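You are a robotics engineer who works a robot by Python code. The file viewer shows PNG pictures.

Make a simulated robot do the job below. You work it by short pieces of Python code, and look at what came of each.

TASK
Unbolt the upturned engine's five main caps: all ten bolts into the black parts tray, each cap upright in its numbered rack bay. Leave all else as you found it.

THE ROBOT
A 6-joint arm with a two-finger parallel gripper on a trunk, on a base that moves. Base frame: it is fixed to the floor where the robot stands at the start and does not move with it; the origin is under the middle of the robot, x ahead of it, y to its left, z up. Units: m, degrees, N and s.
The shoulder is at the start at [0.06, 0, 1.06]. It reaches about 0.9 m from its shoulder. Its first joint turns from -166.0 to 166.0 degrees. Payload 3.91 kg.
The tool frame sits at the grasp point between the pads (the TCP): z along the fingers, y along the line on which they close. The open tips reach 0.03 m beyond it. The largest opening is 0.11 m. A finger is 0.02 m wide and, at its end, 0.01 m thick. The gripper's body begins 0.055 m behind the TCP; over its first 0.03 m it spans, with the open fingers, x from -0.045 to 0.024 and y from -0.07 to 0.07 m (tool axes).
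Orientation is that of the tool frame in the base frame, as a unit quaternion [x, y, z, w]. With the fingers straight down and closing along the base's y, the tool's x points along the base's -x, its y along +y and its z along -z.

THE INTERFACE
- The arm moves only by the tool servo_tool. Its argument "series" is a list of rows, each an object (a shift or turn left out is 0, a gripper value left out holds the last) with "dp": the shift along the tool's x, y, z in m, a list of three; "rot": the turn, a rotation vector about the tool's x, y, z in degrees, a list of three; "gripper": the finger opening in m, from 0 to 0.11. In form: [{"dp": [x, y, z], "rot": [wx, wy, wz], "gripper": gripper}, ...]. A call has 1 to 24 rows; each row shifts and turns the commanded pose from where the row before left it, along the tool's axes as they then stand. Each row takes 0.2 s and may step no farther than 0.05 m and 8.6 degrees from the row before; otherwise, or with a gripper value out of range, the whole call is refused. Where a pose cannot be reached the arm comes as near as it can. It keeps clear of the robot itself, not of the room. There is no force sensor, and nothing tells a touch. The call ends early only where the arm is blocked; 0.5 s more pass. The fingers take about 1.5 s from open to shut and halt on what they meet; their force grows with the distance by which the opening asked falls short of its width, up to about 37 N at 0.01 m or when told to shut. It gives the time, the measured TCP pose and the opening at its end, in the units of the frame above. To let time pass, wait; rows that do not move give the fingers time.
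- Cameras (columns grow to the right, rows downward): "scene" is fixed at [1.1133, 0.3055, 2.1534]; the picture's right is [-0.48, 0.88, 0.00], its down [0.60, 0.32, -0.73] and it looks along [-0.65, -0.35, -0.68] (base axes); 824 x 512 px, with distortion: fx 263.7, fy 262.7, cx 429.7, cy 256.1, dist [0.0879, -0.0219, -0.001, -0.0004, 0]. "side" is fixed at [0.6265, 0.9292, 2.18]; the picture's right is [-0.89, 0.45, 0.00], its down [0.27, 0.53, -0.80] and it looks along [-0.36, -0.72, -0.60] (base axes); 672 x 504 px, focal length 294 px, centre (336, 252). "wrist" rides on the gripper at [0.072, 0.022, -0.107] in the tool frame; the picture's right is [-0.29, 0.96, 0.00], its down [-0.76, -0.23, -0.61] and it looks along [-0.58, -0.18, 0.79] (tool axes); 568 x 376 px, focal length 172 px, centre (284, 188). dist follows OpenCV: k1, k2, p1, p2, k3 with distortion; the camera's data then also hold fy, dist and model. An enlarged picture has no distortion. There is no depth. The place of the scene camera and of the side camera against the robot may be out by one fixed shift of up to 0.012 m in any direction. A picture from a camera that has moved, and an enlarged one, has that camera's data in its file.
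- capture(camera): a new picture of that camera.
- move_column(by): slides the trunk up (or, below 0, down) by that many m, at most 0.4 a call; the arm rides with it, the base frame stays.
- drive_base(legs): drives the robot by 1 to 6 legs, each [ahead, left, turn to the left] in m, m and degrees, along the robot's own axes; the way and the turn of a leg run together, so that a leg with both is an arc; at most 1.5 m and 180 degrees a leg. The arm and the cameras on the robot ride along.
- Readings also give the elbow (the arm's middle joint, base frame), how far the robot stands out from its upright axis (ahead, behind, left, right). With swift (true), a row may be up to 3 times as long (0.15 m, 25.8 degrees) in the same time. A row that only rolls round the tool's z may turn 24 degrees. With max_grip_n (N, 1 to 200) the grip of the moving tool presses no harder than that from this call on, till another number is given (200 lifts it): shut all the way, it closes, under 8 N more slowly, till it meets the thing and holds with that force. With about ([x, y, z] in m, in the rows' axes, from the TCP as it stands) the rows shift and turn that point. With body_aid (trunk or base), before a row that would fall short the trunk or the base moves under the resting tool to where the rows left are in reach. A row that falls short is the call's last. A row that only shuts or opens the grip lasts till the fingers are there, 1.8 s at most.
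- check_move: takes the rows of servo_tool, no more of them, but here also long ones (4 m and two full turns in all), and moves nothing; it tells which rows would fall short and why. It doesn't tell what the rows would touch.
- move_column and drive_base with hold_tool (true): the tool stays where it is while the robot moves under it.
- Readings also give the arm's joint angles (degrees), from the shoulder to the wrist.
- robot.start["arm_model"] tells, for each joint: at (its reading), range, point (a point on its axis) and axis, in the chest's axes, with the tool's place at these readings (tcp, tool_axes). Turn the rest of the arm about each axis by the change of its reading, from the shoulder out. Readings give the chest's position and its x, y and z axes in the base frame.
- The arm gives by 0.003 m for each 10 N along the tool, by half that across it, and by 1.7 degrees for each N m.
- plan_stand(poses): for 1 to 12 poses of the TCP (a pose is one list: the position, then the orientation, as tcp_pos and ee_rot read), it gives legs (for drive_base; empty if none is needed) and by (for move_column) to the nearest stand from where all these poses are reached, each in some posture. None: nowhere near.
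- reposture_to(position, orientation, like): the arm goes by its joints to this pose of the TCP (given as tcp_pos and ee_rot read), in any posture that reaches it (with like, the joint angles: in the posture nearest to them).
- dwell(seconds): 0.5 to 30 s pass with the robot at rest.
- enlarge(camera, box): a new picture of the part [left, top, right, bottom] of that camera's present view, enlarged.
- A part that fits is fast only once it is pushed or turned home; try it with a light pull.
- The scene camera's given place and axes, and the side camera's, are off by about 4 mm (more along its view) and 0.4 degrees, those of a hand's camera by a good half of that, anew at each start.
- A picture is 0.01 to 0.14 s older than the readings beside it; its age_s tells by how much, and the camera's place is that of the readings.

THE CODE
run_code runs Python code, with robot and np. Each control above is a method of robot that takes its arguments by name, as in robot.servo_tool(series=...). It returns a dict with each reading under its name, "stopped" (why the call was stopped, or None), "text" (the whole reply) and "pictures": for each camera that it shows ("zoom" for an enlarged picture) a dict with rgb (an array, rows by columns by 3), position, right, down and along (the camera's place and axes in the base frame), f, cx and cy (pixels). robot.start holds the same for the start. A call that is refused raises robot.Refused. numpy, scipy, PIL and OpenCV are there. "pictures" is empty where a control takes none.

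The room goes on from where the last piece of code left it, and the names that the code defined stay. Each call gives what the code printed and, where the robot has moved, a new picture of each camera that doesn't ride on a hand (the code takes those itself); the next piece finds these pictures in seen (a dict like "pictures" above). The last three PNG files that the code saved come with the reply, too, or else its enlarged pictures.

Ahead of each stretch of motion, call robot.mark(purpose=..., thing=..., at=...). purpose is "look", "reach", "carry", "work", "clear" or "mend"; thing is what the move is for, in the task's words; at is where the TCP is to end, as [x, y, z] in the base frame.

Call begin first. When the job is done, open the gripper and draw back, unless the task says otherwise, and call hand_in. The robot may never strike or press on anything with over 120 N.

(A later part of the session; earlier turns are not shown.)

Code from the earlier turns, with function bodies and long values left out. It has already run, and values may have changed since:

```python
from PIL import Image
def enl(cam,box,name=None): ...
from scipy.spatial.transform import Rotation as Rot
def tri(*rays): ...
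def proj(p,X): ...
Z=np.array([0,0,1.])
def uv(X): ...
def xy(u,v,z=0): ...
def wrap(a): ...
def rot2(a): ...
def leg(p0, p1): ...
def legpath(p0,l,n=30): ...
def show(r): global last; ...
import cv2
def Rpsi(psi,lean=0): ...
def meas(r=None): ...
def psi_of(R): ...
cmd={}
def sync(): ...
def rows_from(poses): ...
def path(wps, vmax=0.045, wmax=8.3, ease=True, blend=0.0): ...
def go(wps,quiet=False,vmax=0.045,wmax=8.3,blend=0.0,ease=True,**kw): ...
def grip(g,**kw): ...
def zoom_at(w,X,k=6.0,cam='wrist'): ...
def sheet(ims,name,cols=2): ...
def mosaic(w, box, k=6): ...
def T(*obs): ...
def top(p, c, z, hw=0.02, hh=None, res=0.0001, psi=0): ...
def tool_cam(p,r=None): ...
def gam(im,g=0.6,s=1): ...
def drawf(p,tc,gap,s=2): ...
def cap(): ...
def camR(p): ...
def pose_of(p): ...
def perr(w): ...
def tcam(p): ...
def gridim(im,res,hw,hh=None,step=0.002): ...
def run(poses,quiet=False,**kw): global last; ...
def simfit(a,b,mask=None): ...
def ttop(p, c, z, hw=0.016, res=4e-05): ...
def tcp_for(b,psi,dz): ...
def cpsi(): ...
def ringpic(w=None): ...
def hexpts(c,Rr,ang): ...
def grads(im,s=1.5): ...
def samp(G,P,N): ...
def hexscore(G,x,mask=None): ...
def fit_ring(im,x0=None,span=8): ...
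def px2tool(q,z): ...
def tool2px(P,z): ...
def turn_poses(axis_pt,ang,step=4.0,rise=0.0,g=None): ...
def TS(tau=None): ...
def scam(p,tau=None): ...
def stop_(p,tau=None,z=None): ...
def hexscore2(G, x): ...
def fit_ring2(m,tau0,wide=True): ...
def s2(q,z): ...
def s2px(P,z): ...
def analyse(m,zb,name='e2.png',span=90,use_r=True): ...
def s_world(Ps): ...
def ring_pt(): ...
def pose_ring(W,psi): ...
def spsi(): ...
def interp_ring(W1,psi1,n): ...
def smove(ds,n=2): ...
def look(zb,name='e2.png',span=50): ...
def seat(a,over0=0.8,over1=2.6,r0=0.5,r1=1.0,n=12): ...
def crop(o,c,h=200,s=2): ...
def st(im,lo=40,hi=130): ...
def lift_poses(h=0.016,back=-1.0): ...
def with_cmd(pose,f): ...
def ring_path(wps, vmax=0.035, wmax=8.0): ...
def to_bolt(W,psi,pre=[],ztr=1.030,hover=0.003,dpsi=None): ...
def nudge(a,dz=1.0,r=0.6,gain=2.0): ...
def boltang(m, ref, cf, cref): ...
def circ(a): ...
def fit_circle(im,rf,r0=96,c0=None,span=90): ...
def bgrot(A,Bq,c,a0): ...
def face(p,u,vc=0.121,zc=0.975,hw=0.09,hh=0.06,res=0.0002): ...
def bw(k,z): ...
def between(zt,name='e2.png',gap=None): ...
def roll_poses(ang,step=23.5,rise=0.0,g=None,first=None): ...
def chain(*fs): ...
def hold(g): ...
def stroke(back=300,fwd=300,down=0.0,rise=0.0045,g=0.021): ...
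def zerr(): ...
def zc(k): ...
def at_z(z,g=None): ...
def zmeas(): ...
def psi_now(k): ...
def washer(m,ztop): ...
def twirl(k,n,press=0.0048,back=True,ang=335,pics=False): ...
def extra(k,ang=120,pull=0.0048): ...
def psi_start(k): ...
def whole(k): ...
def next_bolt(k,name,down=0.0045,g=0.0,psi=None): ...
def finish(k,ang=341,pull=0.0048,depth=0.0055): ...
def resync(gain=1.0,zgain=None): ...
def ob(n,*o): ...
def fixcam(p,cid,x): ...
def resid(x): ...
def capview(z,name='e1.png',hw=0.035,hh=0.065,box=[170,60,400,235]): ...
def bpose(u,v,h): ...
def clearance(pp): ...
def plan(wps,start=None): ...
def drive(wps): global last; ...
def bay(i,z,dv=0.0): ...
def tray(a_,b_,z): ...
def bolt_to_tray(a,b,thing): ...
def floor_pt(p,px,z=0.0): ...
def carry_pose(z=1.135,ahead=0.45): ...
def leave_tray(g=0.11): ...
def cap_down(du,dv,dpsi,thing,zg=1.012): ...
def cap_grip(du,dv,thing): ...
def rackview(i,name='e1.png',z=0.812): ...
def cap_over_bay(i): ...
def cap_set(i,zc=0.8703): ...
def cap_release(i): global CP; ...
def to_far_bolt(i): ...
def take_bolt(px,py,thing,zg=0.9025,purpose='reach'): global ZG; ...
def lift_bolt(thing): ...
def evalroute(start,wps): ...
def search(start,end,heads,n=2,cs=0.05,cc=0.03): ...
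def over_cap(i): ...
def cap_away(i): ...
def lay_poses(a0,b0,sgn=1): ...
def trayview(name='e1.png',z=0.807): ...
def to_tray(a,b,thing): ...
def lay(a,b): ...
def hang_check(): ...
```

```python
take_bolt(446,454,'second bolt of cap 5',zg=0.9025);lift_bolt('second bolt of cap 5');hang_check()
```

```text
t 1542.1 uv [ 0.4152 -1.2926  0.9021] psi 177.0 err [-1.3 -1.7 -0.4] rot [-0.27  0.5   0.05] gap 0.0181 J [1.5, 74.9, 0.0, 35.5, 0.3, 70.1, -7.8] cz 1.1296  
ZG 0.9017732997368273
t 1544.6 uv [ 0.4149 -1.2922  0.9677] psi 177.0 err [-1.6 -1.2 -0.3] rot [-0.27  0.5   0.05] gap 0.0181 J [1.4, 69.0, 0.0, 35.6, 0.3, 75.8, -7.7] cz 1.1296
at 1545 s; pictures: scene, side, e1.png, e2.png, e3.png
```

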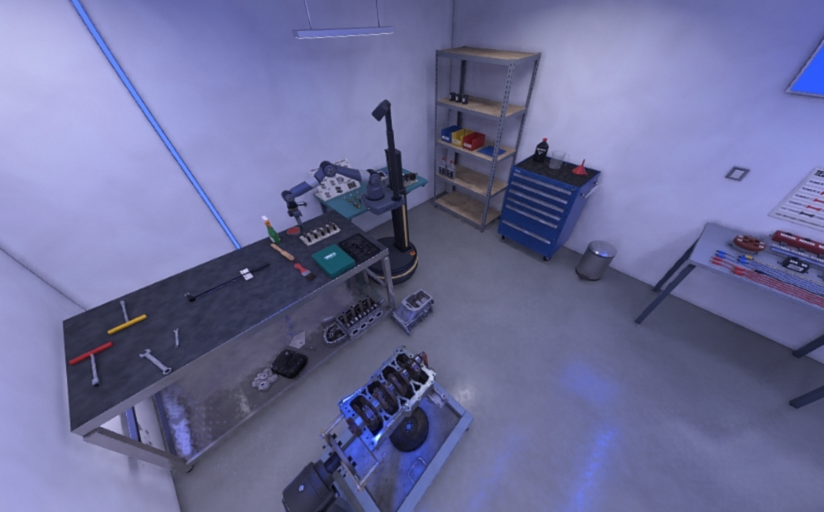

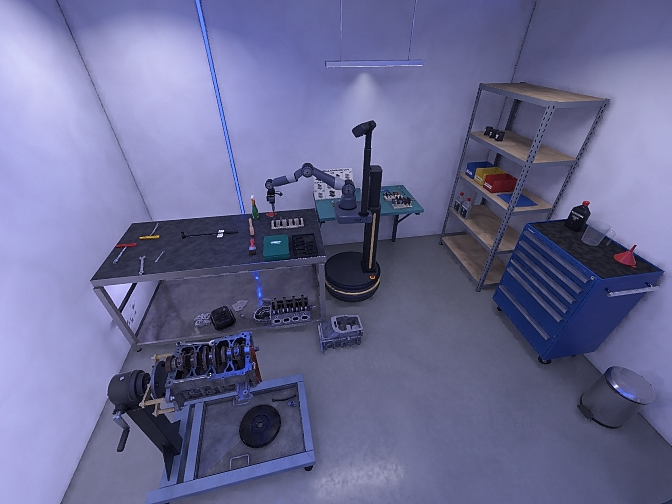

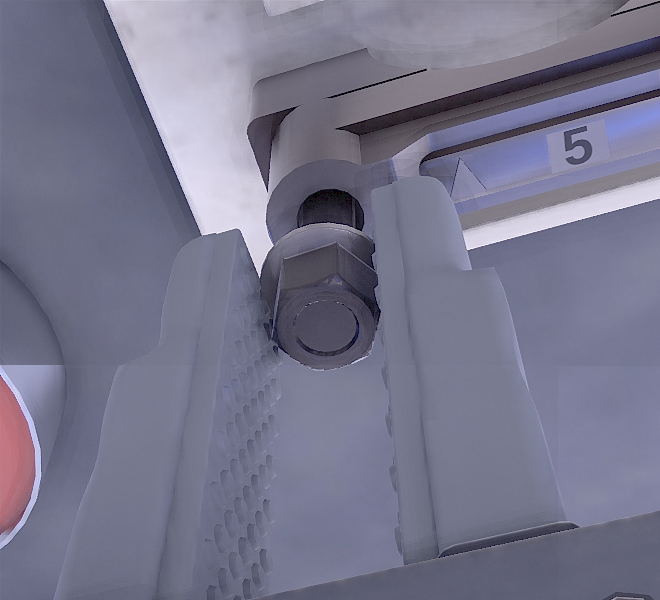

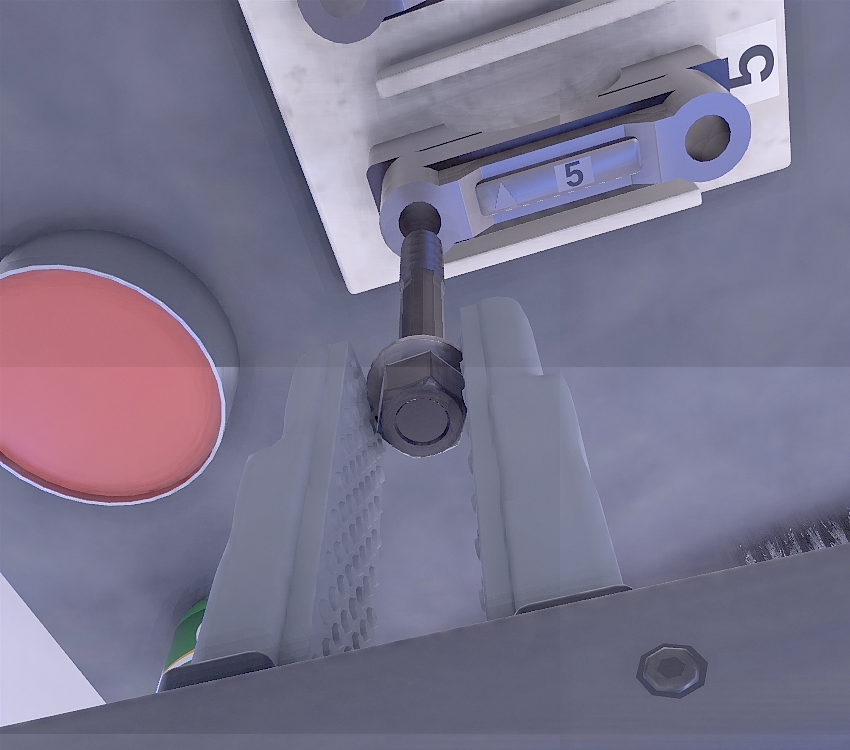

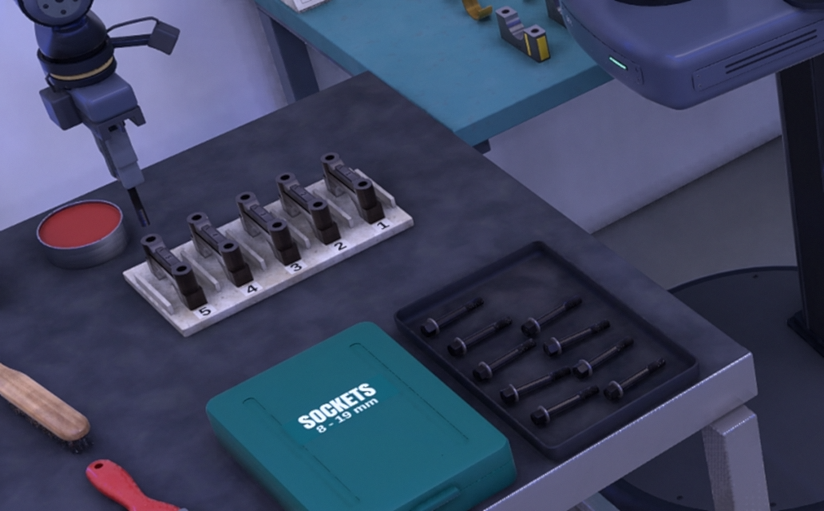

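```python
cmd['R']=cmd['R']@Rot.from_rotvec([-0.35,0.6,0],degrees=True).as_matrix()
resync(1.0)
to_tray(-0.079,-0.09,'second bolt of cap 5');lay(-0.079,-0.09)
```

```text
t 1548.5 uv [ 0.1261 -0.9624  0.9139] psi 176.9 err [-1.3 -0.7  1.9] rot [ 0.23 -0.03  0.08] gap 0.0181 J [-40.4, 44.6, 0.0, 99.7, -0.1, 35.6, 34.3] cz 1.129  
[-1.2 -1.1  1.9]
t 1550.8 uv [ 0.1989 -0.9667  0.8367] psi 176.9 err [ 1.2 -1.3  1.5] rot [ 0.23 -0.03  0.08] gap 0.0181 J [-35.5, 60.6, 0.0, 84.8, 0.0, 34.6, 29.4] cz 1.1292
at 1551 s; pictures: scene, side, e2.png
```

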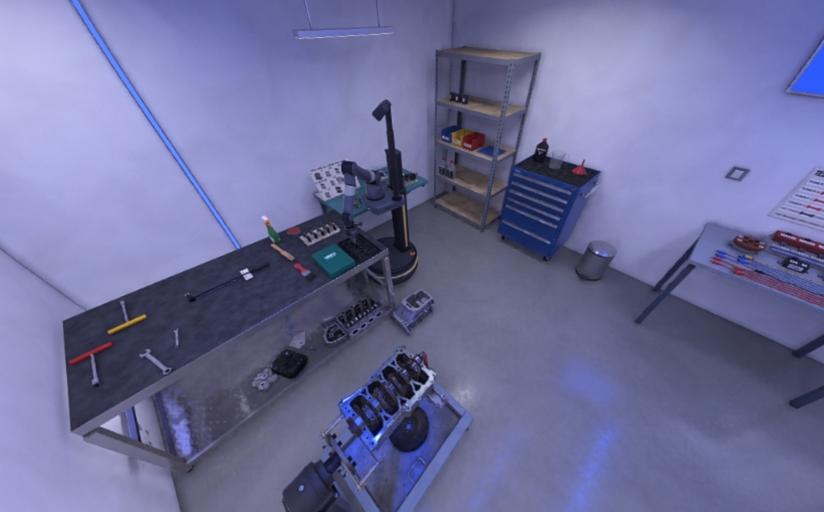

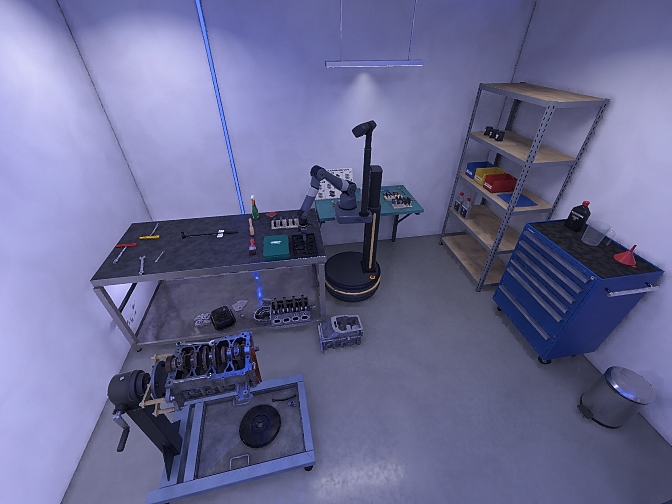

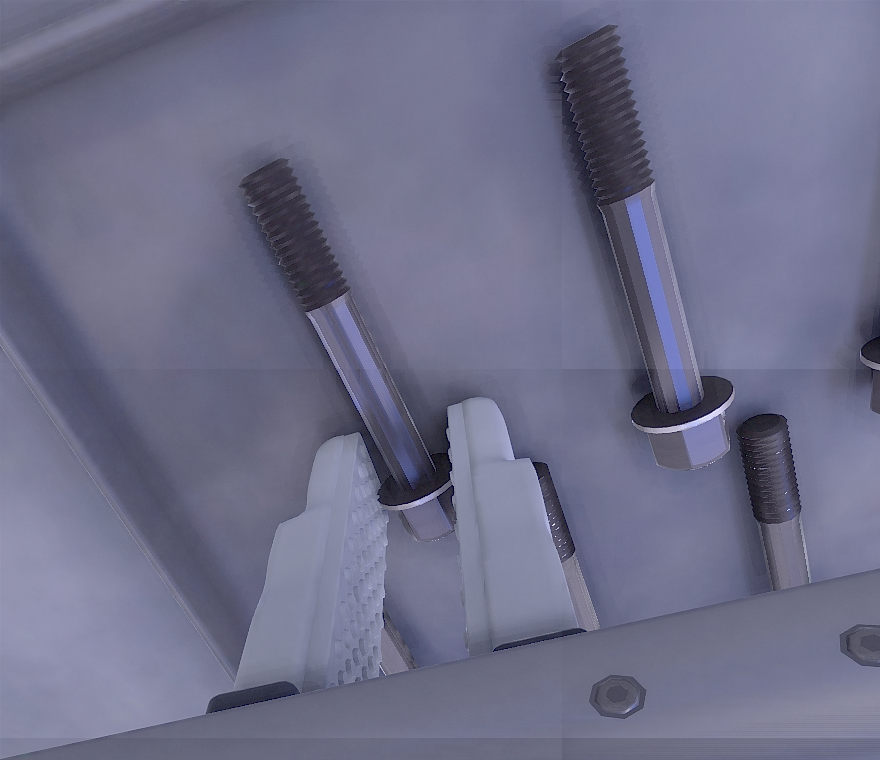

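```python
leave_tray()
enl('scene',[295,200,385,270],'e1.png')
w=cap();Image.fromarray(cv2.resize(gam(w['rgb'],0.6),None,fx=2,fy=2,interpolation=cv2.INTER_CUBIC)).save('e2.png')
s0=robot.start['pictures'];rows=[]
for n in('scene','side'):
    a=s0[n]['rgb'];b=robot.capture(camera=n)['pictures'][n]['rgb']
    fa=cv2.GaussianBlur(a.astype(np.float32),(0,0),1);fb=cv2.GaussianBlur(b.astype(np.float32),(0,0),1)
    fb*=np.median(fa.reshape(-1,3),0)/np.median(fb.reshape(-1,3),0)
    d=np.clip(np.abs(fa-fb).max(2)*4,0,255).astype(np.uint8)
    r=np.hstack([a,np.dstack([d]*3)]);rows.append(np.pad(r,((0,0),(0,1648-r.shape[1]),(0,0))))
Image.fromarray(np.vstack(rows)).save('e3.png')
```

```text
t 1554.5 uv [ 0.1692 -1.2288  1.1162] psi 171.3 err [ 4.1  2.2 -3.8] rot [-0.07  0.25 -0.14] gap 0.1102 J [-0.9, 20.1, 0.0, 93.0, 0.1, 67.0, 0.5] cz 1.1294
at 1554 s; pictures: scene, side, e1.png, e2.png, e3.png
```

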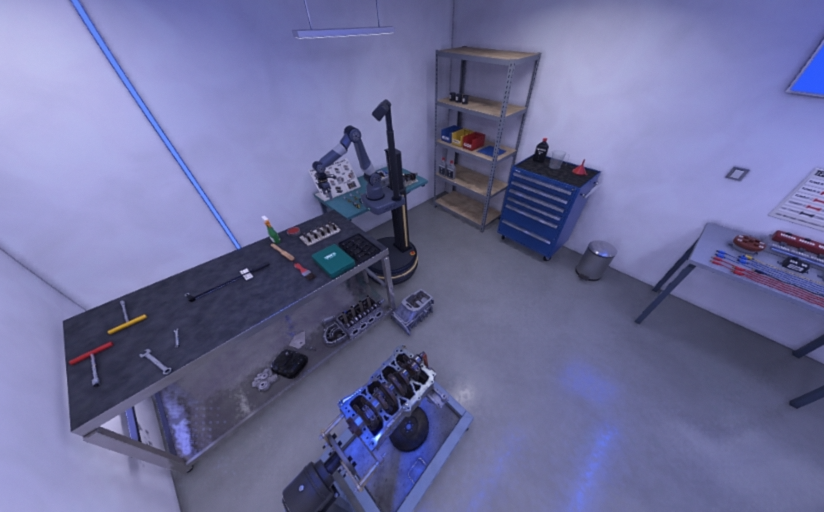

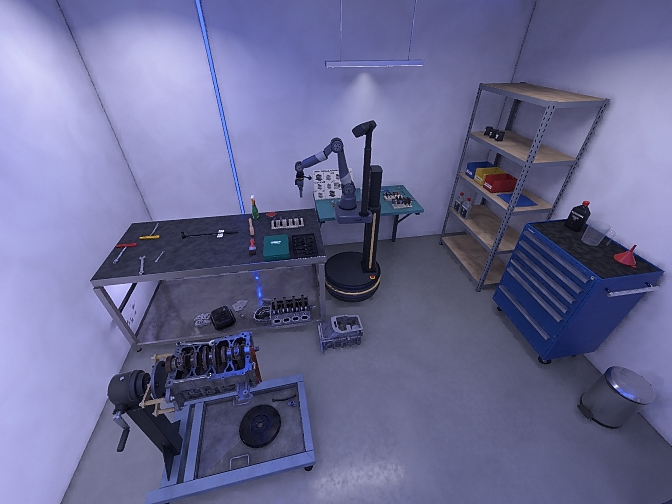

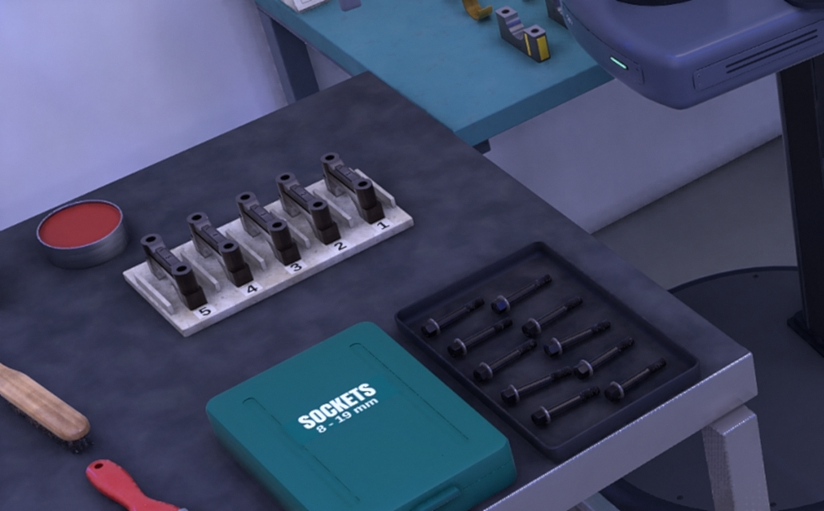

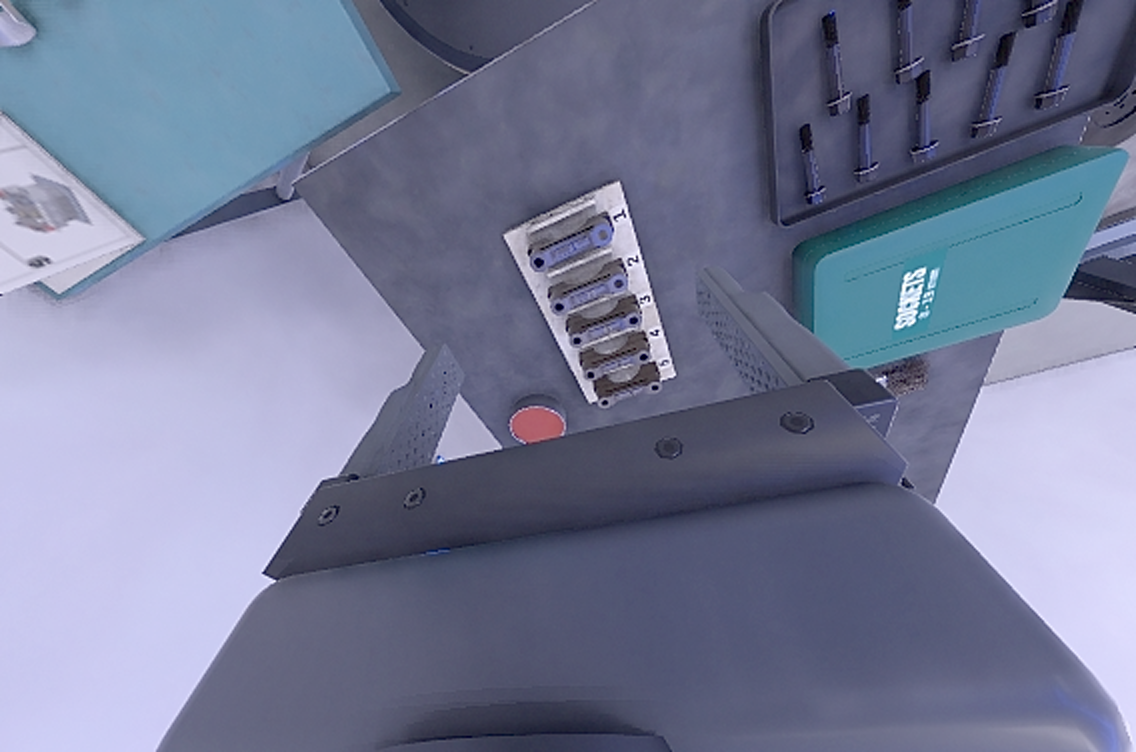

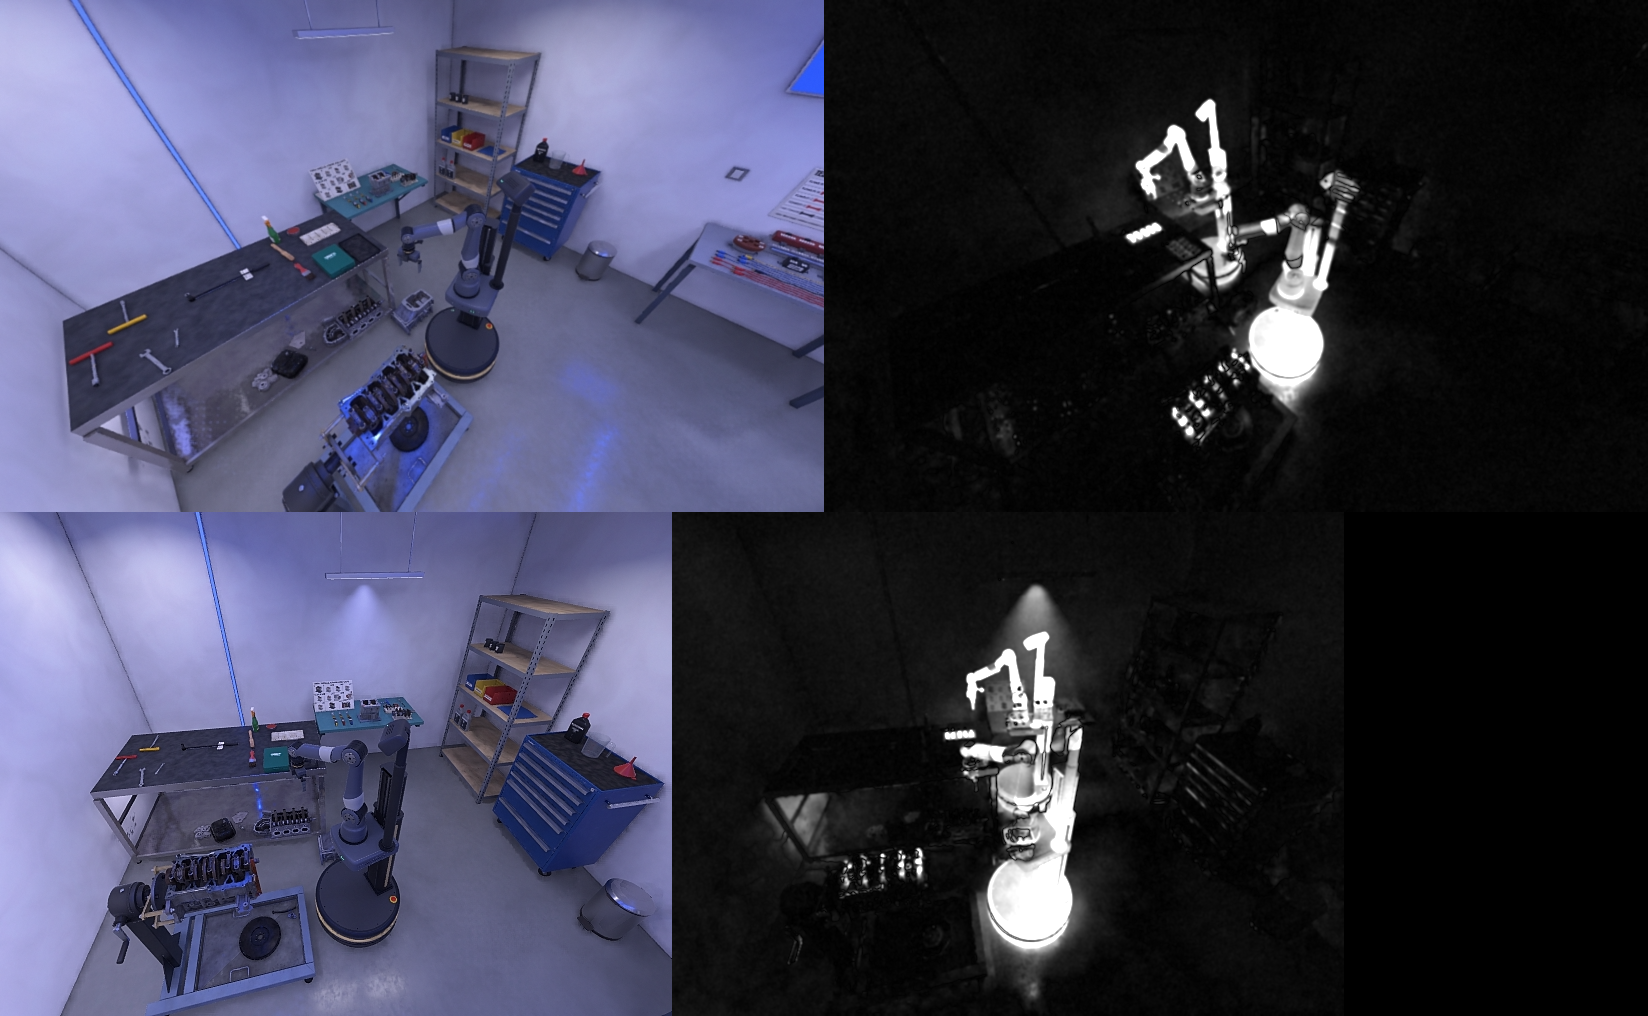

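```python
p=enl('wrist',[235,85,355,210]);Image.fromarray(gam(p['rgb'],0.7)).save('e1.png')
a=s0['scene']['rgb'][335:465,320:450];b=robot.capture(camera='scene')['pictures']['scene']['rgb'][335:465,320:450]
Image.fromarray(np.hstack([cv2.resize(x,None,fx=5,fy=5,interpolation=cv2.INTER_CUBIC) for x in(a,b)])).save('e2.png')
```

```text
at 1554 s; pictures: e1.png, e2.png
```

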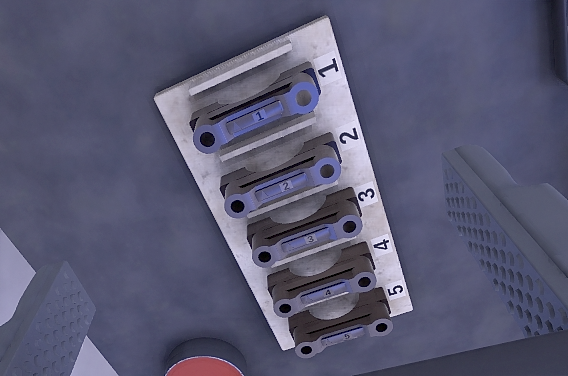

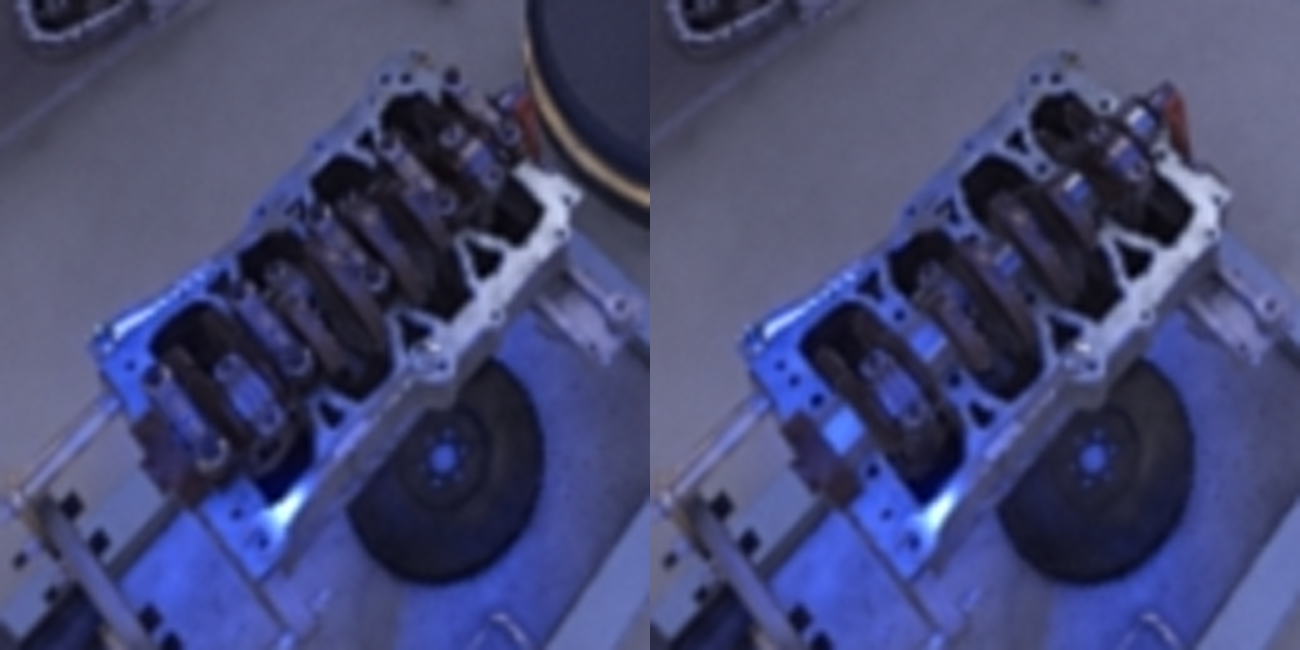

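Request:
hand_in()

```text
Handed in.
```

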